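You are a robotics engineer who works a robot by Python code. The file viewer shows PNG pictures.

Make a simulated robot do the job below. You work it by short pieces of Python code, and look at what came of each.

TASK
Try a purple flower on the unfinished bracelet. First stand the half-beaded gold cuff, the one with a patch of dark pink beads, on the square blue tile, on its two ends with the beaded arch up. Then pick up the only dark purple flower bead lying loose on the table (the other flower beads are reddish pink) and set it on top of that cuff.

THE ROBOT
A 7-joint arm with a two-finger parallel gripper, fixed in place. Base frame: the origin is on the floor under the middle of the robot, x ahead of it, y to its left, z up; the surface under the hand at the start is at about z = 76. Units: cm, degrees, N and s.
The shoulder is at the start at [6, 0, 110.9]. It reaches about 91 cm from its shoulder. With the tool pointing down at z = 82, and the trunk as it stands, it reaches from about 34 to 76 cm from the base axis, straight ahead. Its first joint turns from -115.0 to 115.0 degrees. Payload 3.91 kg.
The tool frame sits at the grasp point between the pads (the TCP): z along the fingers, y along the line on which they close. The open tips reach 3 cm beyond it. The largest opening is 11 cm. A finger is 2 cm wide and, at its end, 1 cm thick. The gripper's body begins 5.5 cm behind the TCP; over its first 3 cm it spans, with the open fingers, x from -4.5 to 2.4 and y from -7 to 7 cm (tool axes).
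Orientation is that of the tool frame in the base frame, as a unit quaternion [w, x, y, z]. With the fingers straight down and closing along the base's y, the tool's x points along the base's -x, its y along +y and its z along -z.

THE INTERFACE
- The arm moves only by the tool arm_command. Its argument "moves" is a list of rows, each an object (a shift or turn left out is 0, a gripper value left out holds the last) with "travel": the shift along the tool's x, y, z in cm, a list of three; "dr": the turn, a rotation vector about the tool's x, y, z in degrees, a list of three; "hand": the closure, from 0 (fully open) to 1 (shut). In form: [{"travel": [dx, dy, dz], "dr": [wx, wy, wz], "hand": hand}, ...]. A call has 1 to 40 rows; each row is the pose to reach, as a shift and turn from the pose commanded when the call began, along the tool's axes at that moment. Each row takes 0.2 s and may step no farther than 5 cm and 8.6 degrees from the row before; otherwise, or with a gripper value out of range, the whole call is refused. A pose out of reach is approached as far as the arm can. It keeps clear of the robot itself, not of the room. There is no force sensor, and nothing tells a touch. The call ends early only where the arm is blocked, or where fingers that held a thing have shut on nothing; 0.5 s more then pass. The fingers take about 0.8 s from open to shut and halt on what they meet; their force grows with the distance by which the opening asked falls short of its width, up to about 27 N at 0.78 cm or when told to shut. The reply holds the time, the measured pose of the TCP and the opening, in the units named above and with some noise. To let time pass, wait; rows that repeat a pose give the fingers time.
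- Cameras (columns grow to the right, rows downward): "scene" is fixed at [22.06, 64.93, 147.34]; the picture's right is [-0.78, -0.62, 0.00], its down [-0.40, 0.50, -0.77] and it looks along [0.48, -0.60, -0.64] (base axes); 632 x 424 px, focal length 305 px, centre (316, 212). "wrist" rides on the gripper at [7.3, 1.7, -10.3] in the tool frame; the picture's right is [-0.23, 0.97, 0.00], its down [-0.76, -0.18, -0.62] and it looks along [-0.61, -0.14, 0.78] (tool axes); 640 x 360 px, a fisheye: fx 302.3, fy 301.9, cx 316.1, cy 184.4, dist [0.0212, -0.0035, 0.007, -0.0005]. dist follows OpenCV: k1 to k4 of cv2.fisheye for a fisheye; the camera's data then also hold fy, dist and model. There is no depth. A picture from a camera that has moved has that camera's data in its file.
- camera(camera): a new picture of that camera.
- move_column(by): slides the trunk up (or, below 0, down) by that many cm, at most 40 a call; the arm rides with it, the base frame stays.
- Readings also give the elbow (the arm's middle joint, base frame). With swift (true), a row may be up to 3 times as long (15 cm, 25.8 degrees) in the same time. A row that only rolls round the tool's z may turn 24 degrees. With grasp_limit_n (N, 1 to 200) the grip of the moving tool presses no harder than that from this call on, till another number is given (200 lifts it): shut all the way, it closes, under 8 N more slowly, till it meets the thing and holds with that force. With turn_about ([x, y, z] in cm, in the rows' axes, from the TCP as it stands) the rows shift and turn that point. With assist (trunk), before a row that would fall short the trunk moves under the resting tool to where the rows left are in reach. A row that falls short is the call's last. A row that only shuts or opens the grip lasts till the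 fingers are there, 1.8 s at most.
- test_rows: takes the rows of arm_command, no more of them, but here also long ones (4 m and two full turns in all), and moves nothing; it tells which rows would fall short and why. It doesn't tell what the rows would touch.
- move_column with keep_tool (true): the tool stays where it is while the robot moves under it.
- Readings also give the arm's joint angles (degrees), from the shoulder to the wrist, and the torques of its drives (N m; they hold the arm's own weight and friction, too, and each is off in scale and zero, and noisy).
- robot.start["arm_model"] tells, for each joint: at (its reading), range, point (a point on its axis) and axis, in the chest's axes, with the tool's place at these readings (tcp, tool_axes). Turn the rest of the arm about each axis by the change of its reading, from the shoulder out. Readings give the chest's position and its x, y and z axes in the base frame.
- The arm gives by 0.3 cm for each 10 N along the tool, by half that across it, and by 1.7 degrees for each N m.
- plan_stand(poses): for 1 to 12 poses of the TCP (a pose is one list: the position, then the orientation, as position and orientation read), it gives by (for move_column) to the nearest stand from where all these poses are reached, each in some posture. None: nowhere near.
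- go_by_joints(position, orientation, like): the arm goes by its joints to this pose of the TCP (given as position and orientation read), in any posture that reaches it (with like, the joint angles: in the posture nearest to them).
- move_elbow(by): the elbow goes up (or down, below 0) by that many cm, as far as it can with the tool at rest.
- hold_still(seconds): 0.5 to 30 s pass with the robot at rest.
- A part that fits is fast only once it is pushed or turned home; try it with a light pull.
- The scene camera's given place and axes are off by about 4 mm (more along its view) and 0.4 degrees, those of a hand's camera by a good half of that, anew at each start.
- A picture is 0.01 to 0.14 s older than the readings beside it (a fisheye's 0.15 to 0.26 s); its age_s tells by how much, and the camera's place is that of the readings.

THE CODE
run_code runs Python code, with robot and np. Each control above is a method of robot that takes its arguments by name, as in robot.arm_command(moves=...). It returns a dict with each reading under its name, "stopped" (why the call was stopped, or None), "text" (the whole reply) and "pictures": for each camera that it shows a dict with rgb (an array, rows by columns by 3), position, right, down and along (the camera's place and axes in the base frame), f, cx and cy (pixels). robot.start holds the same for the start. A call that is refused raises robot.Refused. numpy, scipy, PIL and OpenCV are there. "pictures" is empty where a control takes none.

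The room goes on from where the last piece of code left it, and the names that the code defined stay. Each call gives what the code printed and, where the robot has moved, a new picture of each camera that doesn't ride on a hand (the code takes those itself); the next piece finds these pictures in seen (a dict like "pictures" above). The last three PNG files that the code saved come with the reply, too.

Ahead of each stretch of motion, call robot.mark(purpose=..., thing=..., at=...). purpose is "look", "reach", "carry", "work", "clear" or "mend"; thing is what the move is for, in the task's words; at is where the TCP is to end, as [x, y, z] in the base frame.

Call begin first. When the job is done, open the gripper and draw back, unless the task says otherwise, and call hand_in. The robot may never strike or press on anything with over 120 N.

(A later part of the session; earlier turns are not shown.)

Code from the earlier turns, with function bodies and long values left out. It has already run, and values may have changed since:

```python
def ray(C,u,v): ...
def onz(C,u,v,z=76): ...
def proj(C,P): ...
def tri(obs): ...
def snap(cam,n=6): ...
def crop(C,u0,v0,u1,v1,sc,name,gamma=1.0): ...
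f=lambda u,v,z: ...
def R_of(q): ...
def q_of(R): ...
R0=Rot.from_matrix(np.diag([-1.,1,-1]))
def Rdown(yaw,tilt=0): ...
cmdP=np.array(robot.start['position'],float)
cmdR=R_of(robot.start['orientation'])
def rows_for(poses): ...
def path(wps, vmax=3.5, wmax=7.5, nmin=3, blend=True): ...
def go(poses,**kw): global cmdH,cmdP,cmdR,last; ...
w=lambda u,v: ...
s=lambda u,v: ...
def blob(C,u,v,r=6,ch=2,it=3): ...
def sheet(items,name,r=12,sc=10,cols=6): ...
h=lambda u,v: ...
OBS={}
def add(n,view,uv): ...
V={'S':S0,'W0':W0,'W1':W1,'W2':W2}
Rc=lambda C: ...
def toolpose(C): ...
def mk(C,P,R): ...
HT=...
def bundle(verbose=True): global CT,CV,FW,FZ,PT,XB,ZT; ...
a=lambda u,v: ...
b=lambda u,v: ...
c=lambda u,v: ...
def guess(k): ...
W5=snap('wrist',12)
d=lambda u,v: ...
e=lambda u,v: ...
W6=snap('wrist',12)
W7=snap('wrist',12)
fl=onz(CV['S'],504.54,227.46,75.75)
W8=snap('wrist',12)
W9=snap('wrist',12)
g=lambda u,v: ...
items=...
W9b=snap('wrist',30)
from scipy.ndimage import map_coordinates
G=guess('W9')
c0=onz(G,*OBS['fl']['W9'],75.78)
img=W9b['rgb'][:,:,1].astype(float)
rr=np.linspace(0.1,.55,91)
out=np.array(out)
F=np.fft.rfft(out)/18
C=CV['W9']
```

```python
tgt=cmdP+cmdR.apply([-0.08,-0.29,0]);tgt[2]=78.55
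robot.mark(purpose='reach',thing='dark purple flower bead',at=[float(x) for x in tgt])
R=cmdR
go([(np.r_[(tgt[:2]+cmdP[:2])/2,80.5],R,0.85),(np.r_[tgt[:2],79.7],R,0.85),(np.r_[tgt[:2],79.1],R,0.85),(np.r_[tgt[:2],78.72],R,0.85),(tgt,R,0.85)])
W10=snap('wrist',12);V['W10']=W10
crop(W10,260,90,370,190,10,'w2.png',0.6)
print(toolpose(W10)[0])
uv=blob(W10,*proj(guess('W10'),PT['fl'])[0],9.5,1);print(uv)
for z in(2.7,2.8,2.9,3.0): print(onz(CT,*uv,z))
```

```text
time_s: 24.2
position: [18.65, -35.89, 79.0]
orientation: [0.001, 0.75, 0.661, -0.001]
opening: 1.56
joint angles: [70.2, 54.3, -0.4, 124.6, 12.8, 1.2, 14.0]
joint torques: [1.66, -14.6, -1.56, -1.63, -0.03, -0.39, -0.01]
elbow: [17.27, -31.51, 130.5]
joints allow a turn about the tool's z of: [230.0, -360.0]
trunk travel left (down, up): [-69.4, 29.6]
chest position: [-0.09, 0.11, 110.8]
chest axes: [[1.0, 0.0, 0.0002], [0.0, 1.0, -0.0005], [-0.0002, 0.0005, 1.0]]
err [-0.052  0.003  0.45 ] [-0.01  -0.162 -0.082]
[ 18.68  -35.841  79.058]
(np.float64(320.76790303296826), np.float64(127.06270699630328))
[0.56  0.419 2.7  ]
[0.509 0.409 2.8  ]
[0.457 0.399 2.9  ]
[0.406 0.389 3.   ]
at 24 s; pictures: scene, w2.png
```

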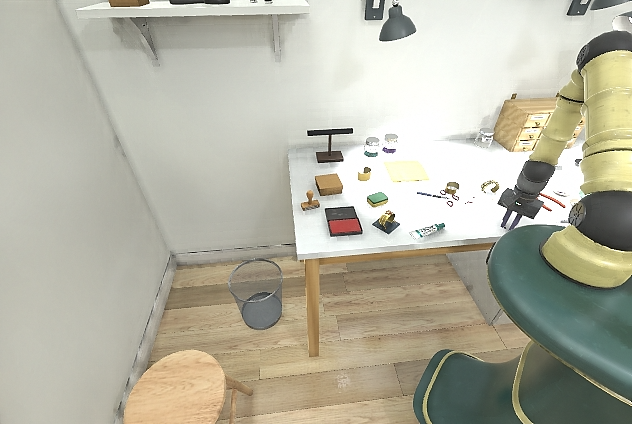

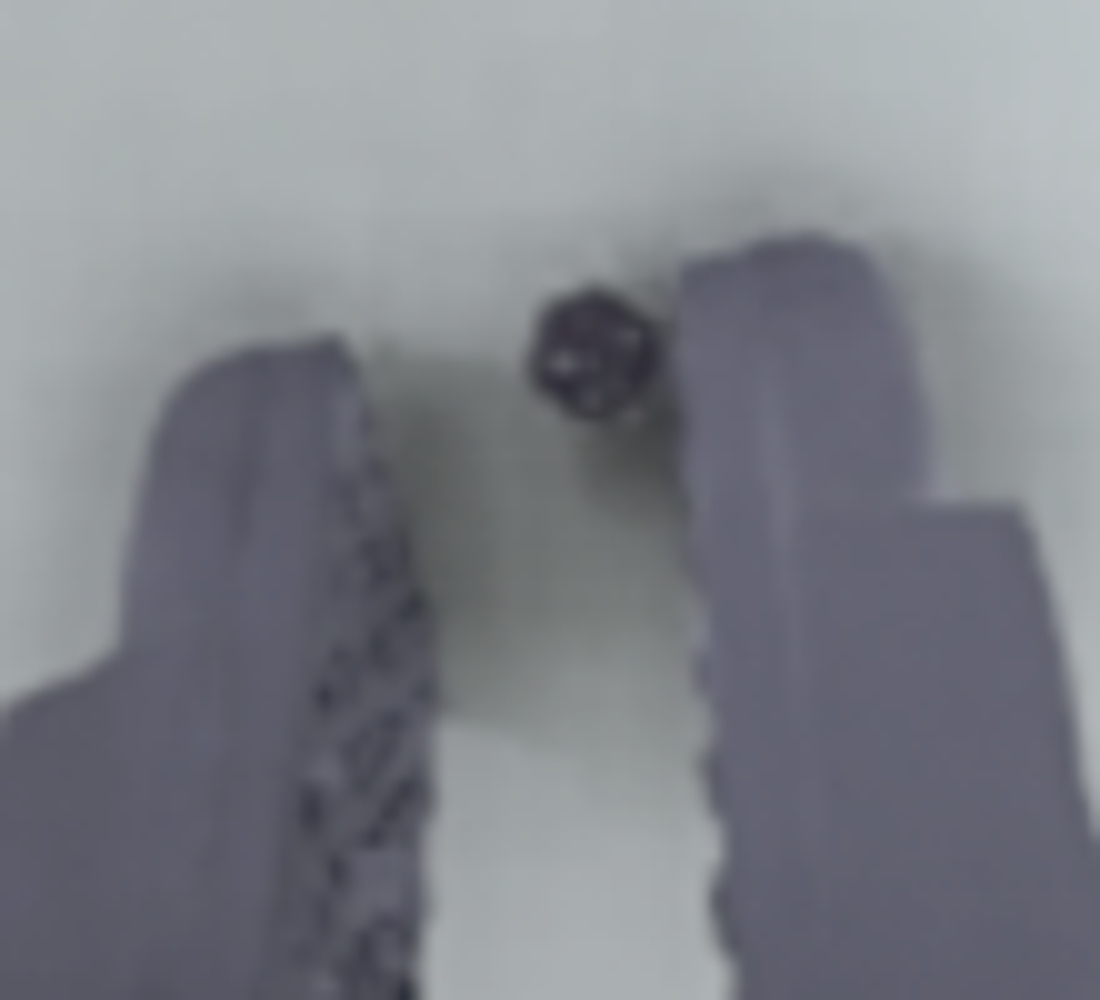

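```python
crop(W10,0,0,640,360,2,'w.png',0.8)
G=guess('W10')
for n,r in[('p1',5.5),('p2',6.5),('p3',5)]:
    p=proj(G,PT[n])[0];q=blob(W10,*p,r,1,it=6);print(n,p,q);add(n,'W10',q)
print(proj(G,PT['tip']),proj(G,PT['fl']))
sheet([(n+k,V[k],*OBS[n][k]) for n in('p1','p2','p3') for k in('W9','W10')]+[('tip',W10,*proj(G,PT['tip'])[0]),('fl9',W9,*OBS['fl']['W9']),('fl10',W10,*uv)],'a.png',r=10,sc=12,cols=6)
def area(C,u,v,r=9):
    ys,xs=np.mgrid[int(v)-12:int(v)+13,int(u)-12:int(u)+13];return C['rgb'][ys,xs,1]
np.set_printoptions(linewidth=200)
print(area(W10,*uv))
```

```text
p1 [538.97  205.313] (np.float64(540.2482815507286), np.float64(204.8560351938411))
p2 [563.925 136.948] (np.float64(565.522308026358), np.float64(135.8028812567264))
p3 [540.768 168.413] (np.float64(542.1425918332891), np.float64(167.29934154989024))
[[620.253 109.608]] [[318.797 126.437]]
[[122 119 116 115 115 114 113 111 110 109 111 114 111 103  96  94  93  90  90  88  83  80  75  69  66]
 [120 118 116 114 114 113 112 110 109 107 108 110 109 102  94  89  87  83  82  78  64  57  53  48  48]
 [119 117 115 112 113 113 114 113 111 105  99  97  99  96  89  83  80  74  73  69  52  47  46  47  47]
 [118 116 114 112 110 111 110 109 105  92  76  66  70  77  77  73  69  63  63  63  50  47  48  49  49]
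 [115 113 111 109 108 105  93  79  68  55  41  33  37  45  56  66  67  61  58  56  50  48  50  50  50]
 [111 110 108 108 106  92  70  47  34  28  24  21  20  23  34  48  58  60  57  53  52  51  50  51  51]
 [108 107 106 106 103  77  48  29  21  23  23  21  19  18  21  29  41  49  51  50  54  53  52  52  52]
 [105 104 104 103  98  66  36  23  19  22  23  21  21  22  23  23  23  33  39  44  53  54  54  53  53]
 [100  99  99  98  91  59  31  22  19  20  20  20  22  26  32  33  22  27  36  43  52  54  54  54  55]
 [ 96  96  97  94  79  50  28  23  23  20  19  20  20  23  26  26  18  22  33  45  56  57  56  55  55]
 [ 88  90  92  88  66  40  28  32  38  29  24  24  19  20  20  19  15  20  31  46  56  58  56  56  55]
 [ 78  79  84  82  58  35  29  39  47  36  27  27  20  20  20  16  15  20  31  43  53  56  56  56  56]
 [ 72  73  76  74  57  34  22  24  28  23  21  22  21  22  19  15  16  24  32  41  51  54  56  56  56]
 [ 69  70  71  70  60  40  23  17  15  17  21  23  23  24  22  18  21  27  32  38  48  54  56  56  56]
 [ 67  68  69  68  64  51  39  27  18  19  26  29  24  22  22  22  25  29  31  36  47  53  56  56  56]
 [ 67  68  69  68  66  62  56  45  28  22  27  30  23  22  25  30  28  29  29  34  44  53  56  57  56]
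 [ 66  68  68  66  65  67  67  60  43  32  26  24  24  28  36  40  32  28  27  30  41  51  57  57  56]
 [ 65  67  67  65  65  66  67  64  58  51  45  37  32  32  35  36  30  27  28  30  40  51  56  57  56]
 [ 64  66  66  65  65  65  65  64  61  56  50  43  37  35  34  32  30  29  29  32  41  52  57  57  56]
 [ 63  66  66  66  65  65  65  65  62  55  49  44  40  37  34  33  31  31  31  35  44  53  57  57  56]
 [ 63  66  68  67  66  65  65  65  63  58  50  46  42  39  36  35  33  33  33  37  47  55  58  57  57]
 [ 61  65  66  66  64  64  64  64  63  58  51  46  43  40  38  37  36  34  33  37  48  57  59  58  57]
 [ 61  64  66  66  65  64  64  64  64  59  53  48  45  43  42  40  39  37  35  37  50  58  60  58  56]
 [ 61  64  66  67  66  65  65  65  64  61  55  50  48  47  46  44  43  41  39  39  48  58  60  58  56]
 [ 60  64  66  68  67  66  66  66  66  64  59  54  52  51  50  48  47  45  43  42  46  56  61  57  55]]
at 24 s; pictures: w.png, a.png
```

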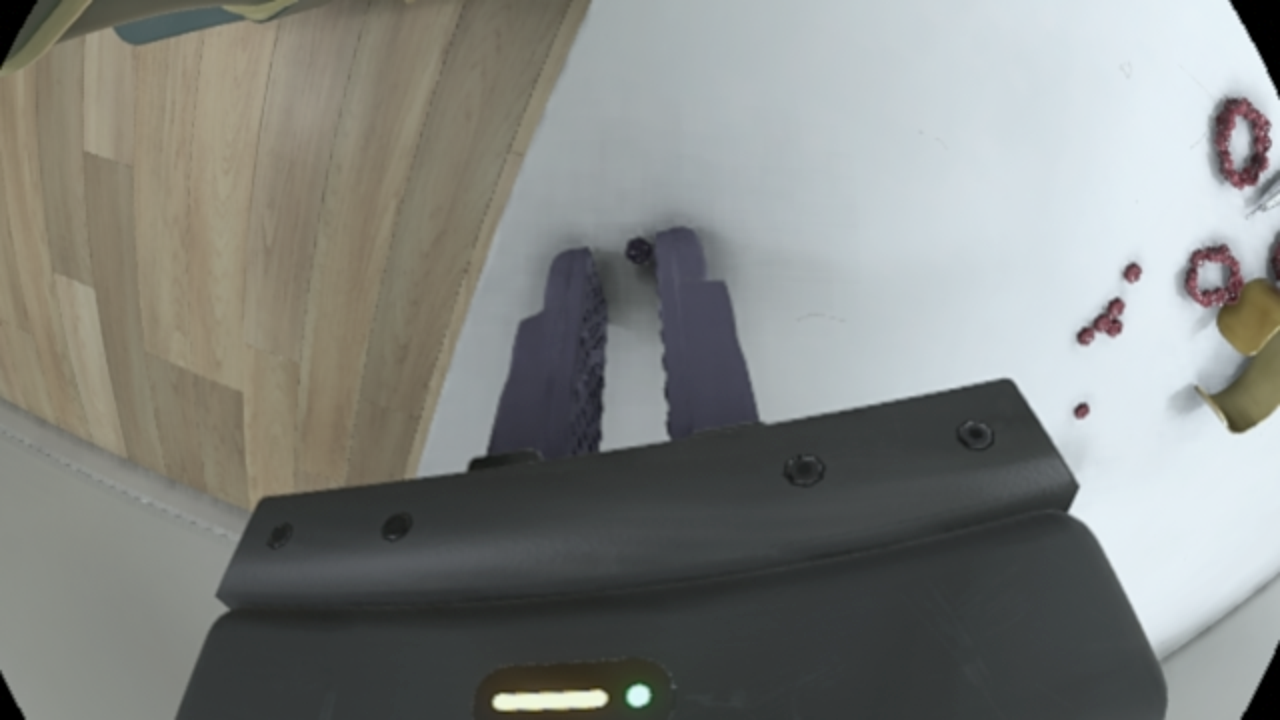

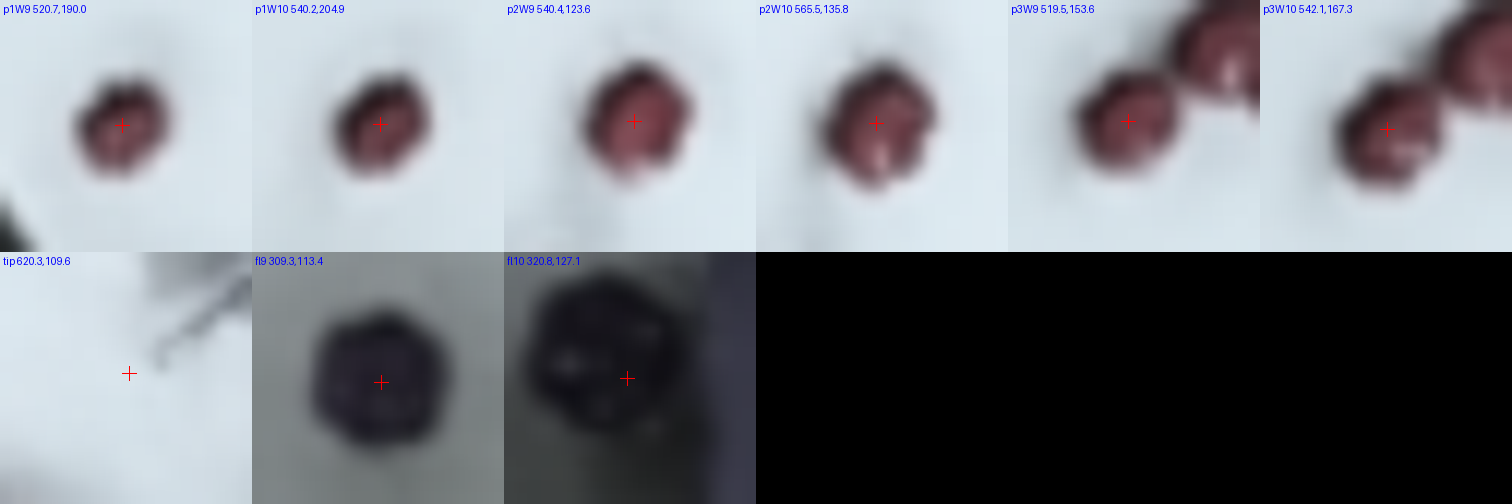

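```python
add('fl','W10',(318.9,125.0));OBS['p3']['W10']=(542.2,167.6);add('tip','W10',(622.3,109))
print(onz(CT,318.9,125.0,2.85))
tgt=cmdP+cmdR.apply([0.22,0.22,0]);tgt[2]=79.1
robot.mark(purpose='reach',thing='dark purple flower bead',at=[float(x) for x in tgt])
go([(np.r_[cmdP[:2],79.1],R,0.85),(tgt,R,0.85)])
W11=snap('wrist',12);V['W11']=W11
crop(W11,260,90,370,190,10,'w2.png',0.6)
print(toolpose(W11)[0])
for n,r in[('p1',5.5),('p2',6.5),('p3',5)]:
    q=blob(W11,*(np.array(OBS[n]['W10'])+[-2,1]),r,1,it=8);print(n,OBS[n]['W10'],q);add(n,'W11',q)
```

```text
[0.616 0.34  2.85 ]
time_s: 24.9
position: [18.91, -35.72, 79.11]
orientation: [0.0, 0.75, 0.661, -0.001]
opening: 1.56
joint angles: [69.7, 54.0, -0.4, 124.9, 13.0, 1.1, 14.2]
joint torques: [0.65, -19.06, -1.68, -1.31, 0.17, -0.21, 0.14]
elbow: [17.66, -31.83, 130.68]
joints allow a turn about the tool's z of: [230.0, -280.0]
trunk travel left (down, up): [-69.4, 29.6]
chest position: [-0.04, 0.06, 110.76]
chest axes: [[1.0, 0.0, -0.0003], [0.0, 1.0, 0.0], [0.0003, 0.0, 1.0]]
err [-0.038 -0.018  0.01 ] [ 0.076 -0.086 -0.082]
[ 18.977 -35.664  78.996]
p1 (np.float64(540.2482815507286), np.float64(204.8560351938411)) (np.float64(539.5550402630803), np.float64(204.6209508551513))
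p2 (np.float64(565.522308026358), np.float64(135.8028812567264)) (np.float64(564.5924119920209), np.float64(135.49661266852337))
p3 (542.2, 167.6) (np.float64(541.4699439408467), np.float64(166.95887034629612))
at 25 s; pictures: scene, w2.png
```

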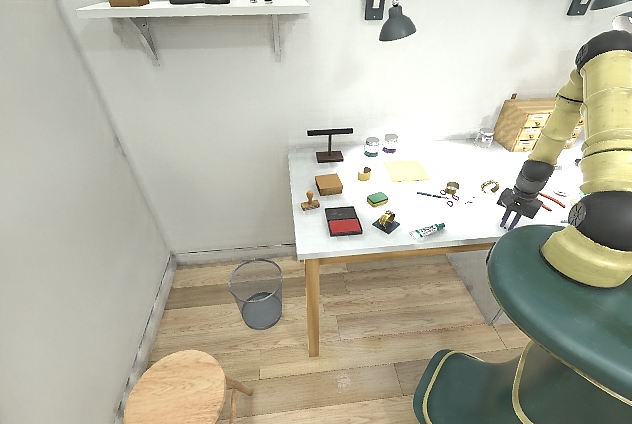

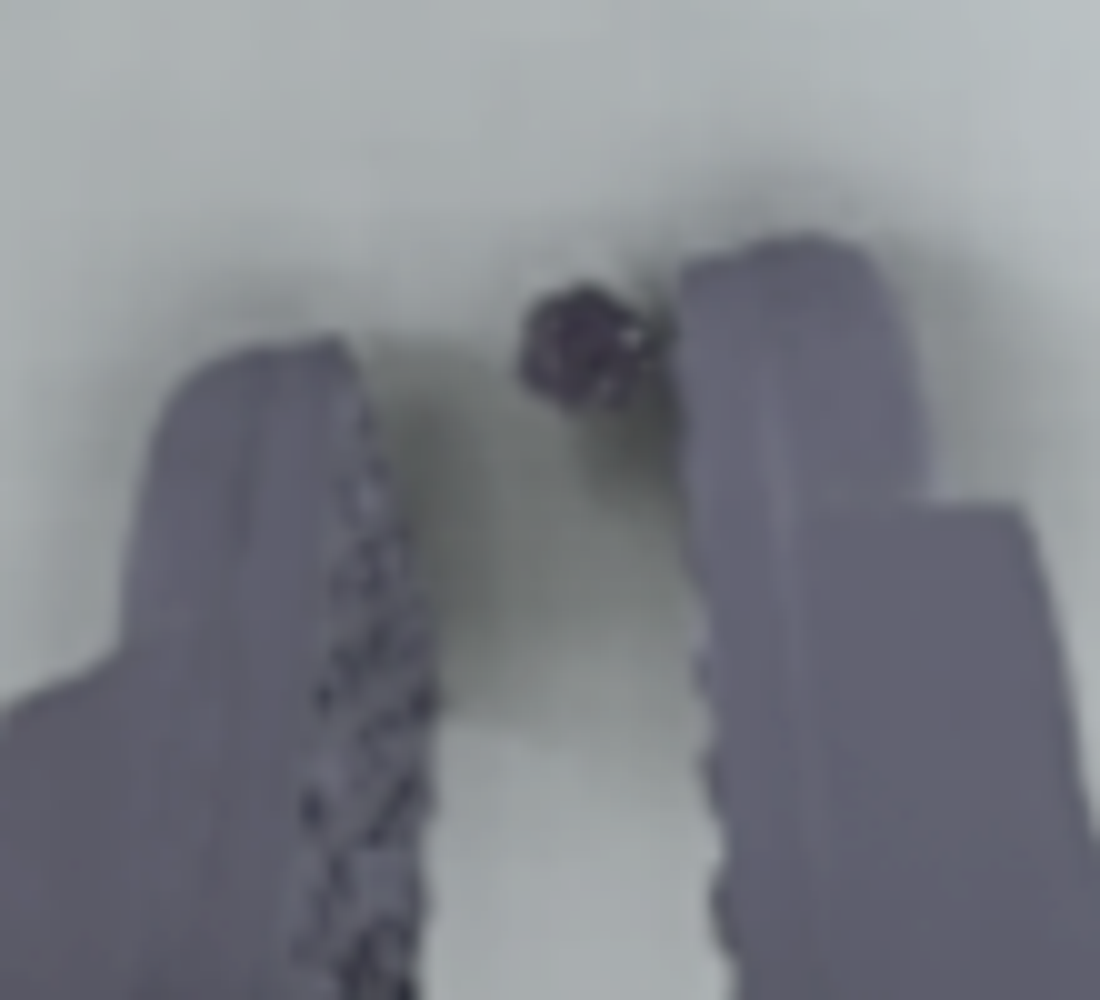

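```python
add('fl','W11',(317.5,124.2))
tgt=cmdP+cmdR.apply([0.22,0.18,0])
go([(tgt,R,0.85),(tgt,R,0.89),(tgt,R,0.925),(tgt,R,0.96),(tgt,R,0.96)],grasp_limit_n=5)
W12=snap('wrist',12);V['W12']=W12
crop(W12,260,90,370,190,10,'w2.png',0.5)
print(toolpose(W12)[0])
for n,r in[('p1',5.5),('p2',6.5),('p3',5)]:
    q=blob(W12,*(np.array(OBS[n]['W11'])+[-1,2]),r,1,it=10);print(n,OBS[n]['W11'],q);add(n,'W12',q)
```

```text
time_s: 26.2
position: [19.21, -35.62, 79.09]
orientation: [0.0, 0.751, 0.66, -0.001]
opening: 0.59
joint angles: [69.3, 54.0, -0.4, 125.1, 13.3, 0.9, 14.5]
joint torques: [1.09, -18.54, -1.16, -1.07, 0.14, -0.07, 0.01]
elbow: [18.02, -31.25, 130.82]
joints allow a turn about the tool's z of: [230.0, -360.0]
trunk travel left (down, up): [-69.4, 29.6]
chest position: [-0.06, 0.05, 110.77]
chest axes: [[1.0, 0.0, -0.0001], [0.0, 1.0, 0.0001], [0.0001, -0.0001, 1.0]]
err [ 0.055 -0.113 -0.01 ] [ 0.076 -0.086  0.08 ]
[ 19.238 -35.498  79.054]
p1 (np.float64(539.5550402630803), np.float64(204.6209508551513)) (np.float64(533.6750768974977), np.float64(209.76427799484574))
p2 (np.float64(564.5924119920209), np.float64(135.49661266852337)) (np.float64(558.4094675009088), np.float64(141.98982071446338))
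p3 (np.float64(541.4699439408467), np.float64(166.95887034629612)) (np.float64(543.8393481064603), np.float64(166.9021221714152))
at 26 s; pictures: scene, w2.png
```

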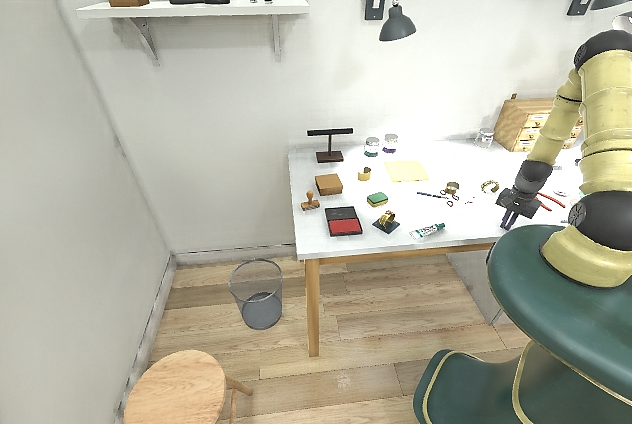

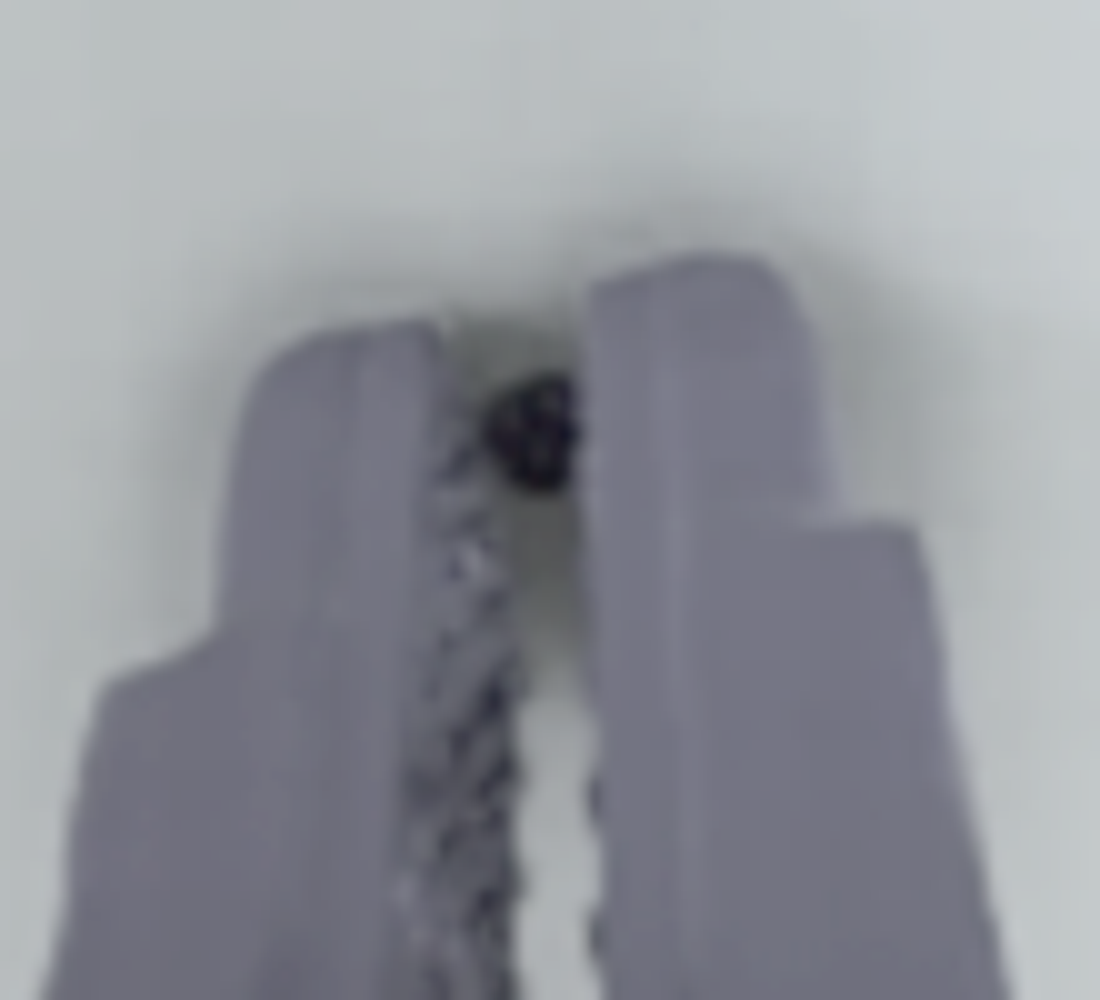

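```python
OBS['p3'].pop('W12')
robot.mark(purpose='carry',thing='dark purple flower bead',at=[51.9,-12.2,85.2])
P=cmdP.copy()
go([(P+[0,0,.3],R,.96),(P+[0,0,1.0],R,.96),(P+[.3,0.1,2.2],R,.96),(P+[1.2,.5,3.2],R,.96),(P+[2,.9,3.7],R,.96)])
W13=snap('wrist',20)
crop(W13,285,105,345,165,16,'w2.png',0.55)
crop(W13,0,0,640,360,2,'w.png',0.8)
```

```text
time_s: 27.7
position: [20.97, -34.76, 82.86]
orientation: [0.0, 0.751, 0.66, -0.001]
opening: 0.65
joint angles: [65.0, 47.9, -1.8, 127.3, 14.7, 4.9, 16.3]
joint torques: [0.66, -17.15, -1.43, -2.06, 0.08, -0.1, 0.06]
elbow: [19.15, -28.39, 134.33]
joints allow a turn about the tool's z of: [220.0, -280.0]
trunk travel left (down, up): [-69.4, 29.6]
chest position: [-0.07, 0.06, 110.77]
chest axes: [[1.0, 0.0, 0.0], [0.0, 1.0, 0.0], [0.0, 0.0, 1.0]]
err [-0.185 -0.153  0.06 ] [ 0.076 -0.086  0.08 ]
at 28 s; pictures: scene, w2.png, w.png
```

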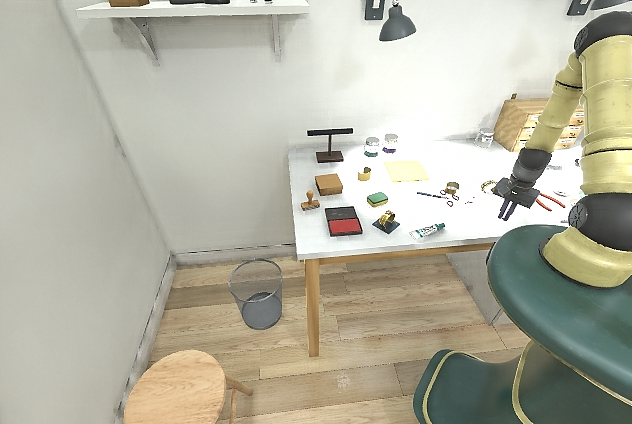

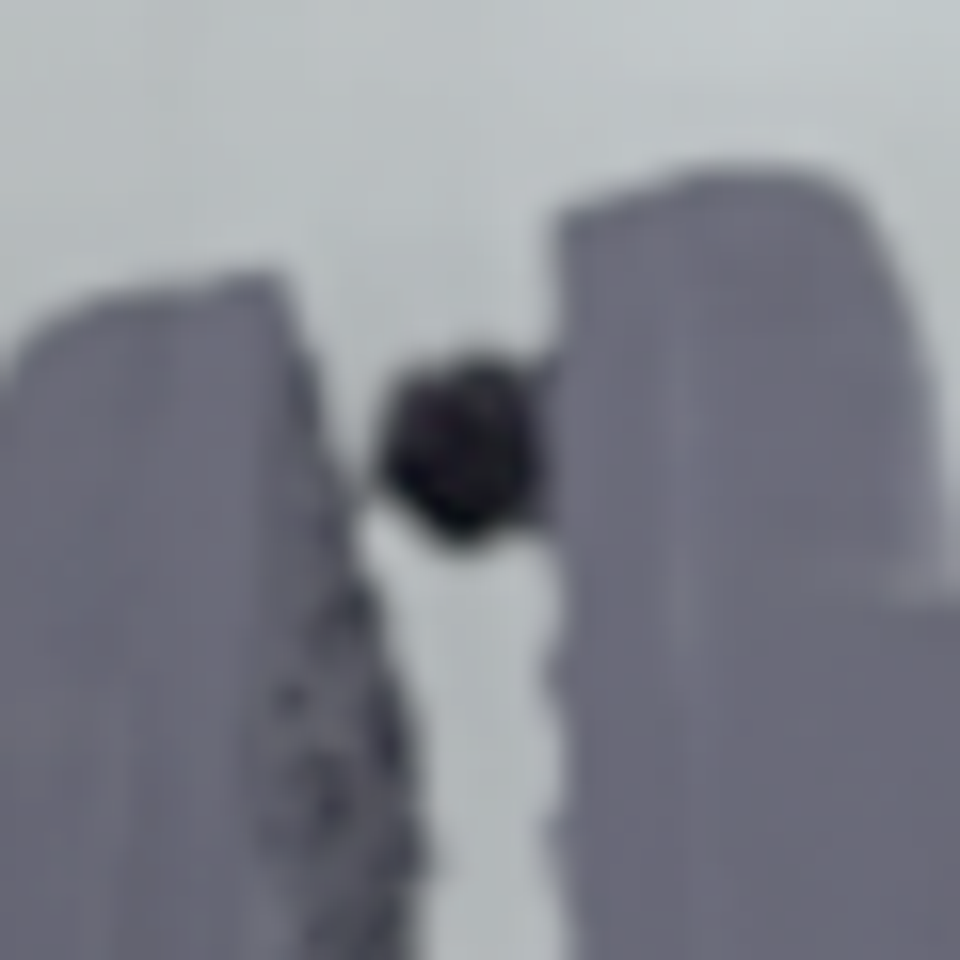

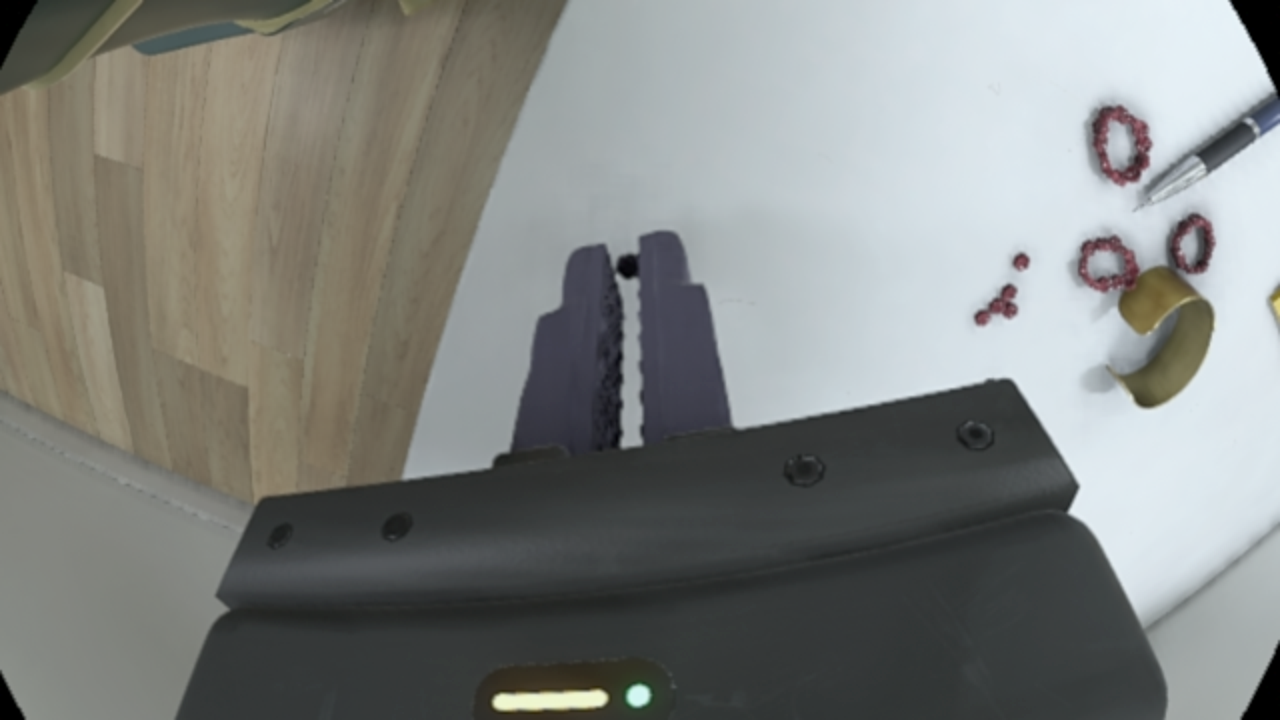

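```python
pp=path([([27,-27,86.5],R,.96),([37,-14,87],R,.96),([42,-11.8,86.8],R,.96)],vmax=3.2)
go(pp)
W14=snap('wrist',20);V['W14']=W14
crop(W14,0,0,640,360,2,'w.png',0.8)
u,v=proj(guess('W14'),[51.9,-12.05,81.2])[0].astype(int);print(u,v)
crop(W14,u-40,v-40,u+40,v+40,12,'w2.png',0.65)
```

```text
time_s: 30.7
position: [41.89, -12.03, 87.02]
orientation: [0.001, 0.751, 0.66, 0.001]
opening: 0.62
joint angles: [10.4, 42.0, -10.1, 128.4, 34.8, 12.1, 45.2]
joint torques: [1.65, -17.02, -1.92, -1.73, 0.21, -0.29, 0.1]
elbow: [33.98, -5.6, 137.14]
joints allow a turn about the tool's z of: [160.0, -320.0]
trunk travel left (down, up): [-69.4, 29.6]
chest position: [-0.04, 0.07, 110.77]
chest axes: [[1.0, 0.0, -0.0003], [0.0, 1.0, -0.0001], [0.0003, 0.0001, 1.0]]
err [-0.11 -0.23  0.22] [-0.162  0.01   0.08 ]
475 69
at 31 s; pictures: scene, w.png, w2.png
```

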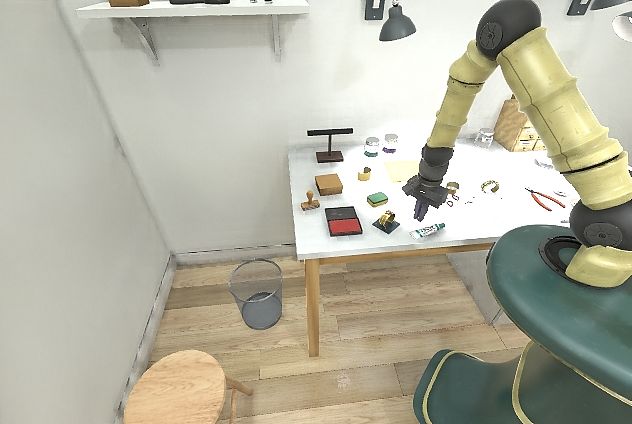

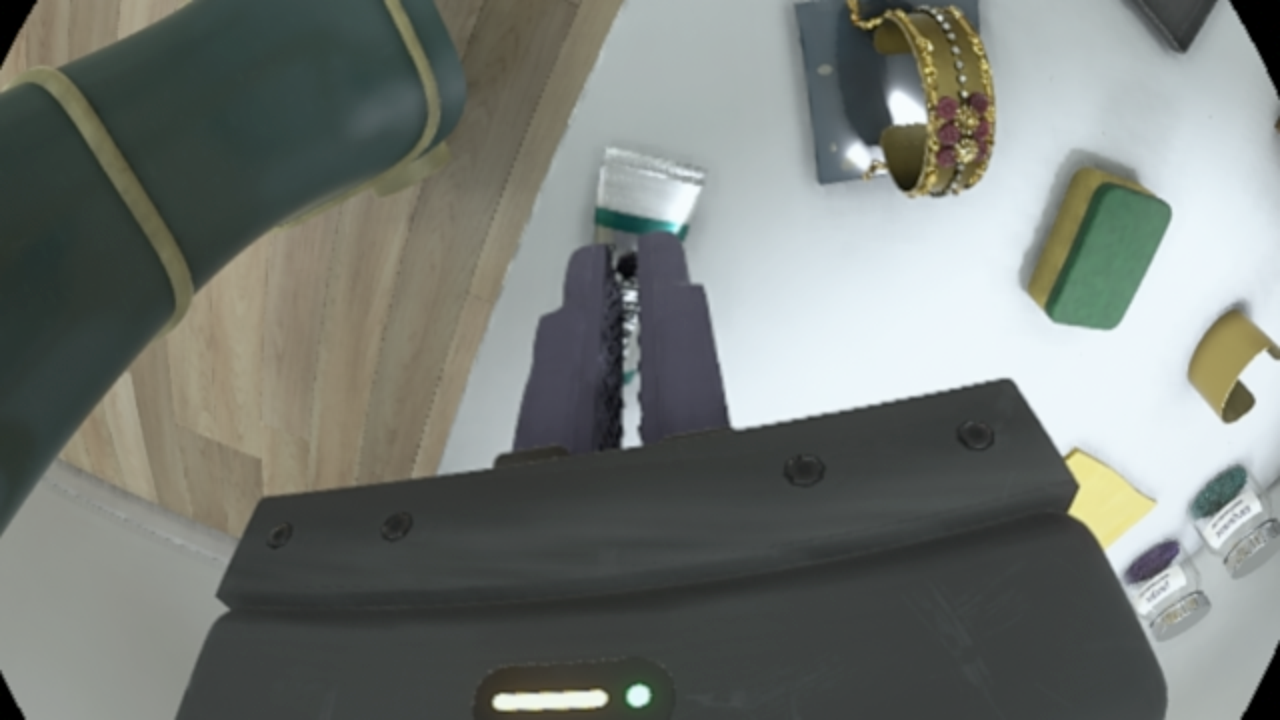

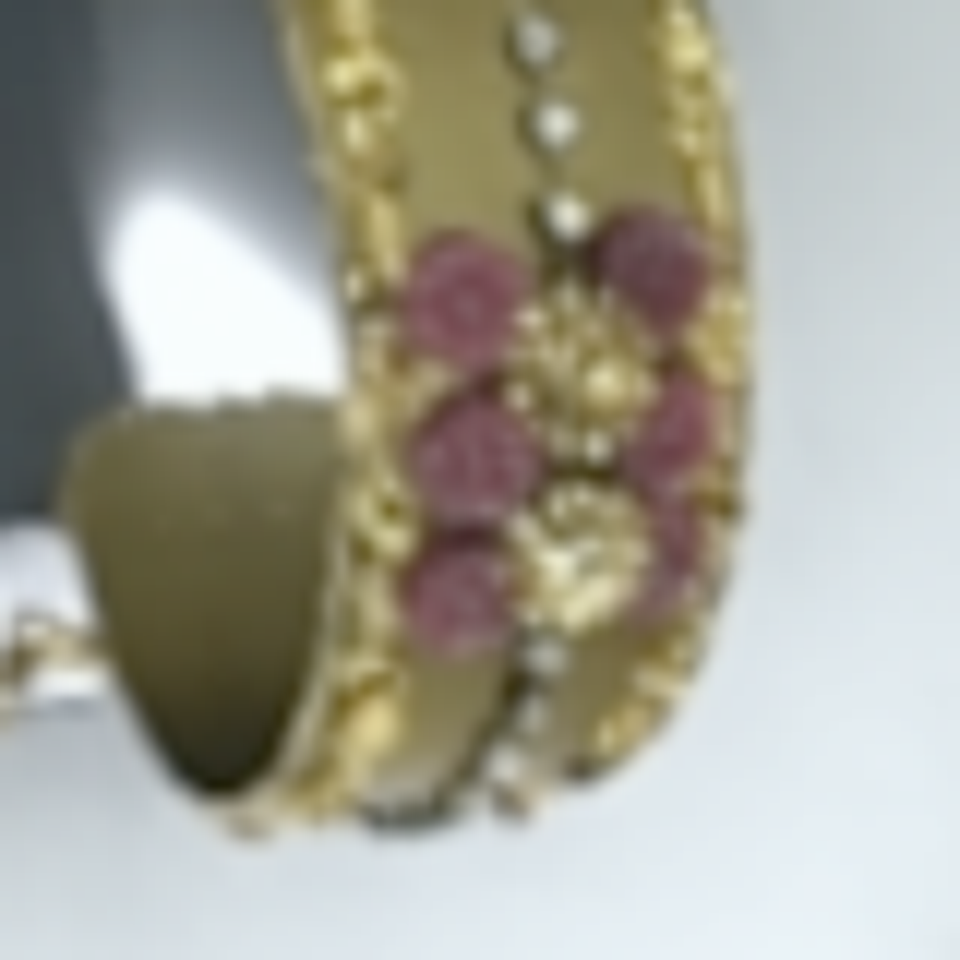

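```python
go(path([([51.5,-13.3,86.6],R,.96)],vmax=3))
W15=snap('wrist',20);V['W15']=W15
crop(W15,0,0,640,360,2,'w.png',0.8)
crop(W15,275,60,355,145,12,'w2.png',0.65)
```

```text
time_s: 32.2
position: [51.46, -13.53, 86.54]
orientation: [0.0, 0.751, 0.66, 0.002]
opening: 0.62
joint angles: [3.5, 49.5, -18.1, 108.3, 31.8, 27.1, 52.9]
joint torques: [0.5, -19.69, -3.49, -3.55, 0.13, -0.29, 0.14]
elbow: [37.81, -3.26, 133.4]
joints allow a turn about the tool's z of: [150.0, -310.0]
trunk travel left (down, up): [-69.4, 29.6]
chest position: [-0.03, 0.06, 110.77]
chest axes: [[1.0, 0.0, -0.0003], [0.0, 1.0, 0.0], [0.0003, 0.0, 1.0]]
err [-0.04 -0.23 -0.06] [-0.151  0.172  0.08 ]
at 32 s; pictures: scene, w.png, w2.png
```

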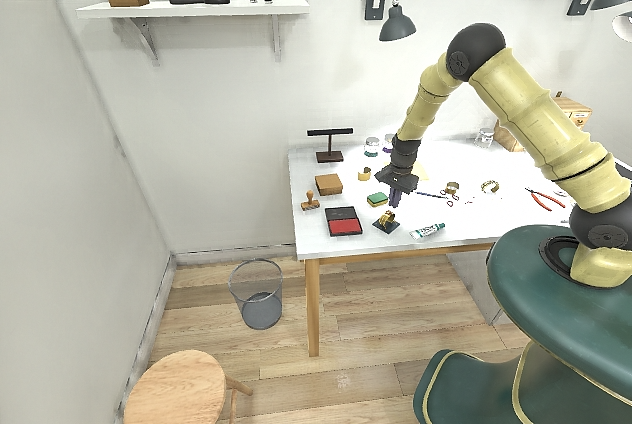

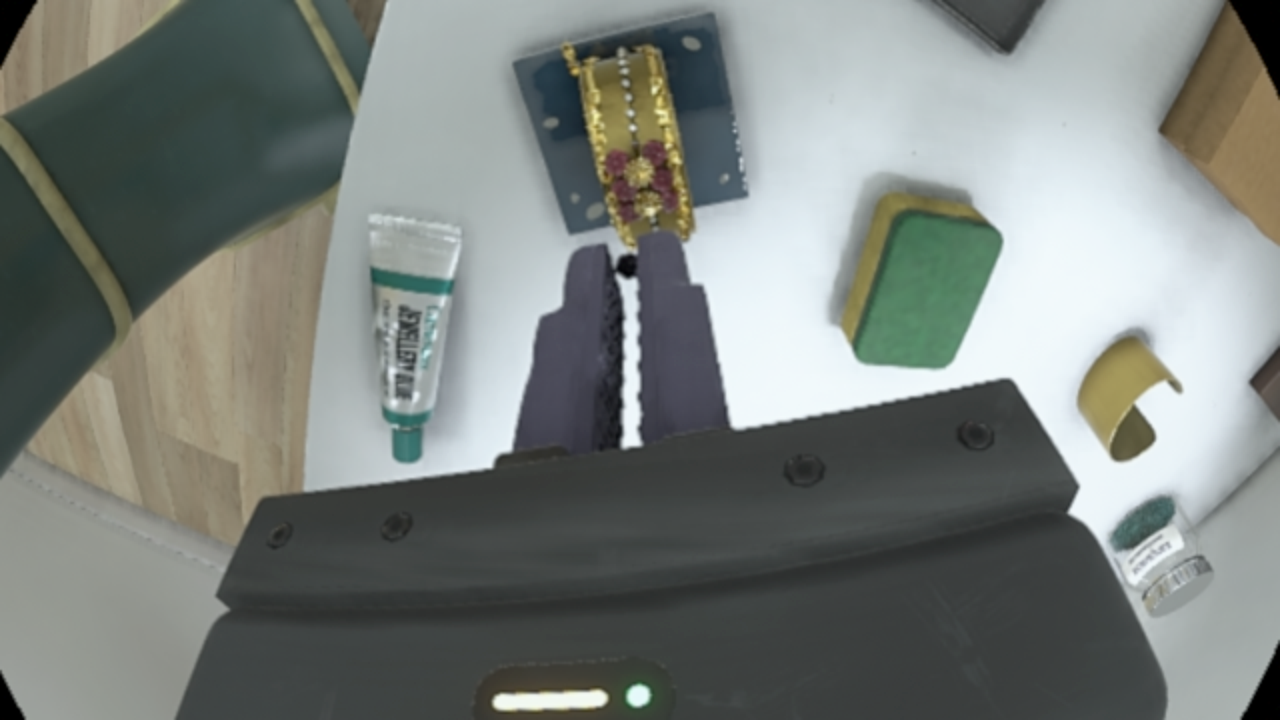

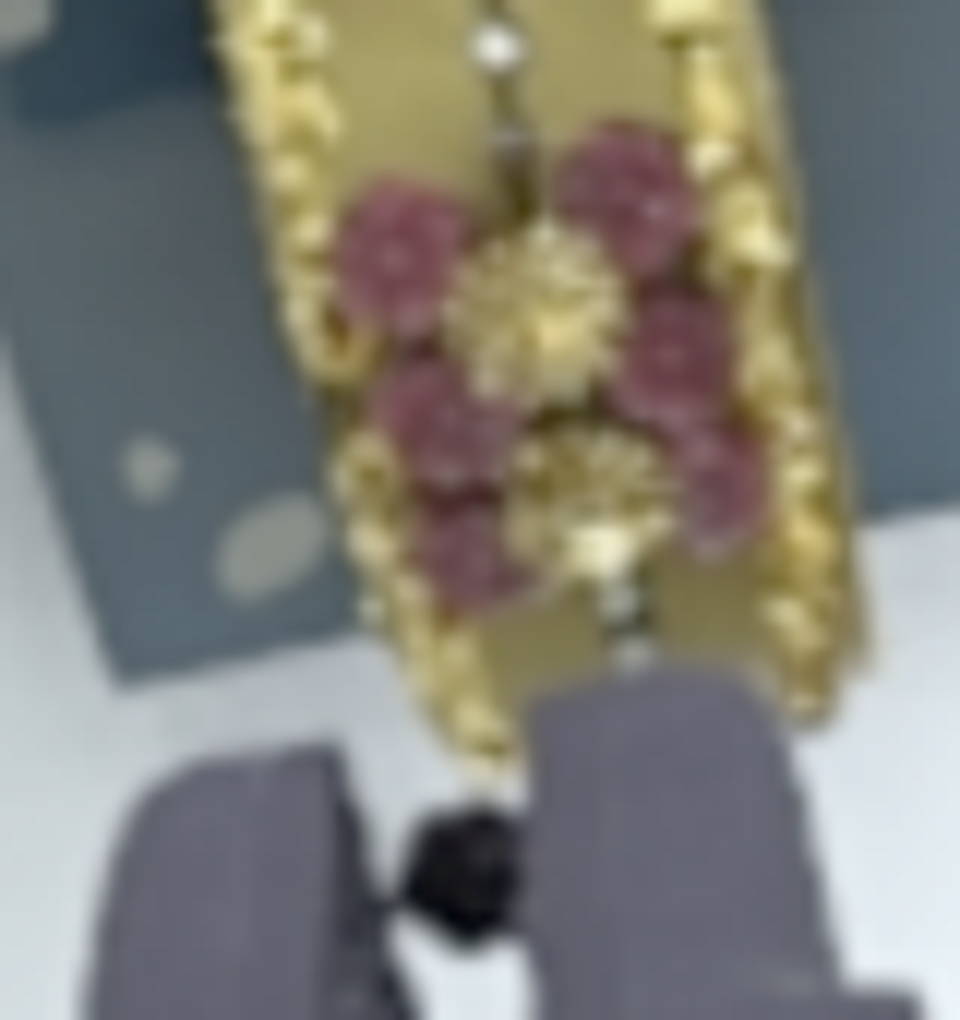

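```python
g14=lambda u,v:(435+u/12-.5,29+v/12-.5);g15=lambda u,v:(275+u/12-.5,60+v/12-.5)
F={'Xrh0':((402,241),(567,216),(511,143)),'Xrh1':((388,141),(555,123),(497,47)),'Xrf0':((468,703),(544,656),(620,598)),'Xrf1':((466,768),(531,722),(634,655)),
'XL1':((287,338),(468,300),(398,253)),'XR1':((517,285),(657,262),(627,193)),'XL2':((329,502),(477,458),(445,420)),'XR2':((550,453),(668,425),(675,355)),
'XL3':((343,652),(460,597),(472,553)),'XR3':((572,582),(655,555),(715,485)),'XG1':((428,397),(582,372),(535,312)),'XG2':((459,588),(580,555),(588,497)),'XA1':((442,408),(605,378),(548,330))}
for n,(p,q,r_) in F.items():
    add(n,'W7',g(*p));add(n,'W14',g14(*q));add(n,'W15',g15(*r_))
def bblob(C,u,v,r,it=6):
    D=dict(C);D['rgb']=255-C['rgb'];return blob(D,u,v,r,0,it)
add('D1','W15',bblob(W15,*h(551,122),6));add('D1','W7',bblob(W7,*h(639,52),6));add('D1','W14',bblob(W14,*h(825,70),5.5));add('D1','W5',bblob(W5,*h(542,177),5));add('D1','W6',bblob(W6,*d(213,472),5.5))
add('D2','W15',bblob(W15,*h(692,44),7));add('D2','W5',bblob(W5,*h(684,97),7));add('D2','W6',bblob(W6,*d(622,242),8))
add('D3','W15',bblob(W15,*h(574,198),4));add('D3','W7',bblob(W7,*h(658,130),4));add('D3','W14',bblob(W14,*h(834,146),3))
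for n in('D1','D2','D3'):HT[n]=.58
add('T1','W15',h(513,63));add('T2','W15',h(714,12));add('T3','W15',h(749,196));add('T4','W15',g15(113,692));add('T4','W14',h(819,184))
add('box','W15',h(1159,131));add('spk','W15',blob(W15,*h(832,99),2.5,1))
add('spk2','W15',blob(W15,*h(914,153),2.5,1));add('spk2','W7',blob(W7,*h(979,100),2.5,1));add('spk2','W14',blob(W14,*h(1105,132),2.5,1));HT['spk2']=0
add('c2','W14',h(1075,448));add('c3','W14',h(1157,501));add('c3','W7',h(1101,501))
add('U1','W15',h(368,213));add('U1','W7',h(440,146));add('U1','W14',h(606,146));add('U1','W5',h(362,263))
add('U2','W15',h(462,226));add('U2','W7',h(539,159));add('U2','W14',h(707,169));add('U2','W5',h(456,278))
items=[(n+k,V[k],*uv) for n in ['D1','D2','D3','T1','T2','T3','T4','box','spk','spk2','c2','c3','U1','U2'] for k,uv in OBS[n].items() if k in('W14','W15') or n[0] in 'DU' or n=='spk2' or (n,k)==('c3','W7')]
sheet(items,'a.png',r=10,sc=10,cols=7)
```

```text
at 32 s; pictures: a.png
```

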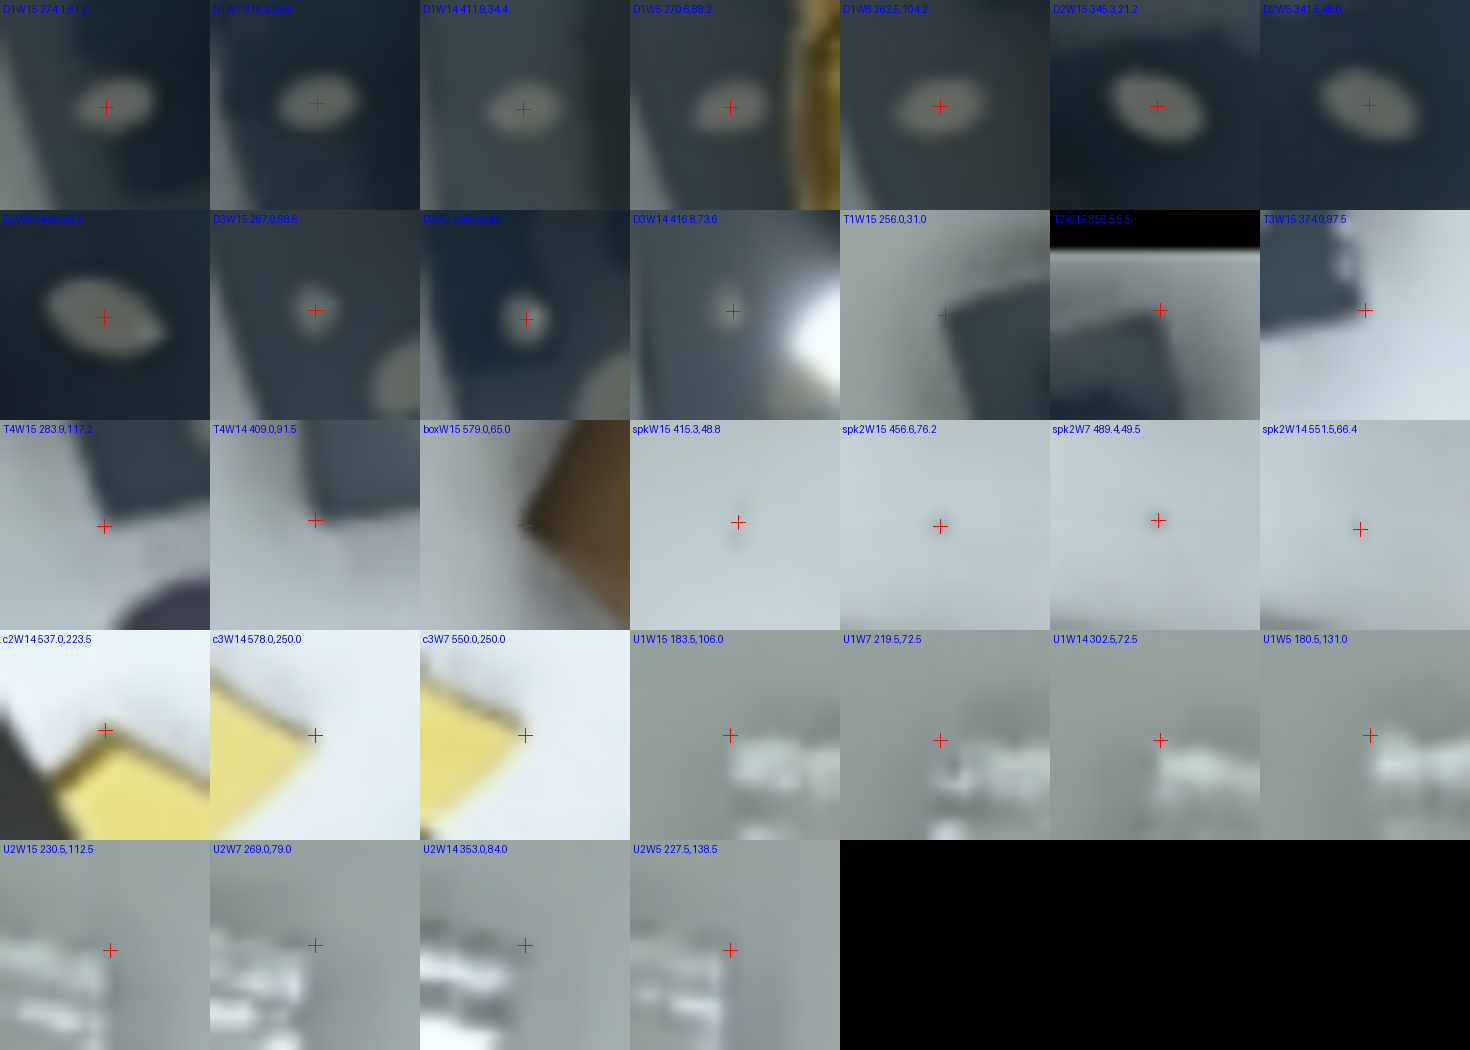

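```python
OBS['D1']['W15']=(274.9,60.9);OBS['D3']['W14']=(416.4,73.4);OBS['spk']['W15']=(415.3,49.6);OBS['c2']['W14']=(537.5,224.2)
OBS.pop('U1');OBS.pop('U2');OBS['D3']['W7']=(OBS['D3']['W7'][0]-.1,OBS['D3']['W7'][1])
V.pop('W12',None)
for n in OBS: OBS[n].pop('W12',None)
SP=[.09,.2]
import time;t=time.time();bundle(False);print(time.time()-t)
for k in('W9','W10','W11','W7','W14','W15'): print(k,CV[k]['tP'],toolpose(V[k])[0])
print('flower in tool at W11',CV['W11']['tR'].inv().apply(PT['fl']-CV['W11']['tP']))
C=CV['W15'];print((C['tR']*R0.inv()).as_euler('ZYX',degrees=True))
for n in list(F)+['D1','D2','D3','T1','T2','T3','T4']:
    print(n,PT[n],C['tR'].inv().apply(PT[n]-C['tP']),[np.round(proj(CV[k],PT[n])[0]-uv,1).tolist() for k,uv in OBS[n].items()])
for z in(3,3.2,3.4):print(onz(CT,314.4,132.6,z))
```

```text
cost 87.68500638111963 mount [ 0.021  0.048 -0.123  0.025  0.109 -0.181] +- [0.037 0.034 0.057 0.138 0.113 0.081] scene [-0.023 -0.518 -0.018 -0.205 -0.172  0.043] table,fw,fz [75.544  0.94   3.001] [0.081 0.01  0.049]
17.02350950241089
W9 [ 19.306 -35.737  81.128] [ 19.157 -35.765  81.051]
W10 [ 18.711 -35.87   79.022] [ 18.68  -35.841  79.058]
W11 [ 18.779 -35.912  79.062] [ 18.977 -35.664  78.996]
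W7 [ 47.437 -14.45   87.619] [ 47.115 -14.551  87.615]
W14 [ 41.461 -12.063  86.931] [ 41.921 -11.864  87.008]
W15 [ 51.131 -13.4    86.571] [ 51.349 -13.415  86.562]
flower in tool at W11 [0.433 0.232 3.316]
[-97.333   0.264   0.06 ]
Xrh0 [ 52.127 -11.038  80.923] [2.443 0.68  5.66 ] [[0.0, -0.3], [-0.1, -0.0], [0.1, 0.3]]
Xrh1 [ 52.215 -10.609  80.763] [2.879 0.712 5.823] [[-0.0, 0.1], [0.0, -0.1], [0.0, 0.0]]
Xrf0 [ 51.806 -13.43   80.739] [0.029 0.667 5.834] [[0.1, 0.1], [0.0, -0.1], [-0.0, -0.0]]
Xrf1 [ 51.738 -13.811  80.621] [-0.358  0.648  5.95 ] [[0.4, 0.2], [-0.2, -0.6], [-0.2, 0.2]]
XL1 [ 51.471 -11.312  81.031] [2.088 0.064 5.55 ] [[0.1, -0.2], [-0.1, 0.0], [-0.1, 0.1]]
XR1 [ 52.559 -11.382  81.02 ] [2.158 1.153 5.563] [[-0.2, -0.2], [0.1, 0.6], [0.1, -0.3]]
XL2 [ 51.4   -12.131  81.076] [1.268 0.098 5.501] [[-0.2, 0.0], [0.1, 0.2], [0.1, -0.2]]
XR2 [ 52.496 -12.206  81.061] [1.333 1.196 5.518] [[0.1, -0.2], [-0.1, 0.2], [-0.0, 0.0]]
XL3 [ 51.26  -12.887  80.962] [0.499 0.056 5.612] [[-0.3, -0.3], [0.0, 0.1], [0.2, 0.2]]
XR3 [ 52.445 -12.945  80.893] [0.592 1.239 5.682] [[0.1, 0.4], [0.0, -0.2], [-0.1, -0.2]]
XG1 [ 51.984 -11.748  81.192] [1.722 0.629 5.388] [[-0.1, 0.0], [0.0, -0.1], [0.1, 0.1]]
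XG2 [ 51.884 -12.721  81.137] [0.745 0.654 5.439] [[0.1, 0.1], [-0.0, -0.2], [-0.1, 0.1]]
XA1 [ 52.025 -11.775  81.348] [1.702 0.673 5.232] [[0.0, -0.1], [-0.0, 0.5], [-0.1, -0.3]]
D1 [ 49.184 -10.6    76.165] [ 2.481 -2.299 10.416] [[0.2, 0.1], [-0.0, 0.0], [-0.1, -0.0], [-0.1, -0.0], [0.0, -0.1]]
D2 [54.638 -9.635 76.135] [ 4.133  2.986 10.459] [[-0.1, 0.1], [0.1, 0.0], [-0.0, -0.1]]
D3 [ 48.855 -13.578  76.142] [-0.516 -2.246 10.424] [[0.1, 0.0], [-0.1, 0.1], [-0.1, -0.1]]
T1 [48.827 -8.103 76.106] [ 4.911 -2.973 10.485] [[-0.1, -0.1], [0.4, -0.5], [0.0, 0.1], [0.0, -0.1]]
T2 [55.695 -8.811 76.099] [ 5.086  3.929 10.5  ] [[0.0, 0.2], [0.5, -0.3], [0.1, 0.1], [-0.1, -0.3]]
T3 [ 54.906 -15.704  76.104] [-1.852  4.026 10.463] [[0.3, 0.1], [-0.1, 0.0], [-0.1, -0.5], [-0.2, 0.3]]
T4 [ 48.007 -14.9    76.092] [-1.935 -2.918 10.467] [[-0.0, 0.0], [-0.1, -0.1], [-0.2, -0.2], [0.2, 0.2]]
[0.168 0.012 3.   ]
[ 0.061 -0.014  3.2  ]
[-0.045 -0.04   3.4  ]
at 32 s; pictures: none, as the robot has not moved
```

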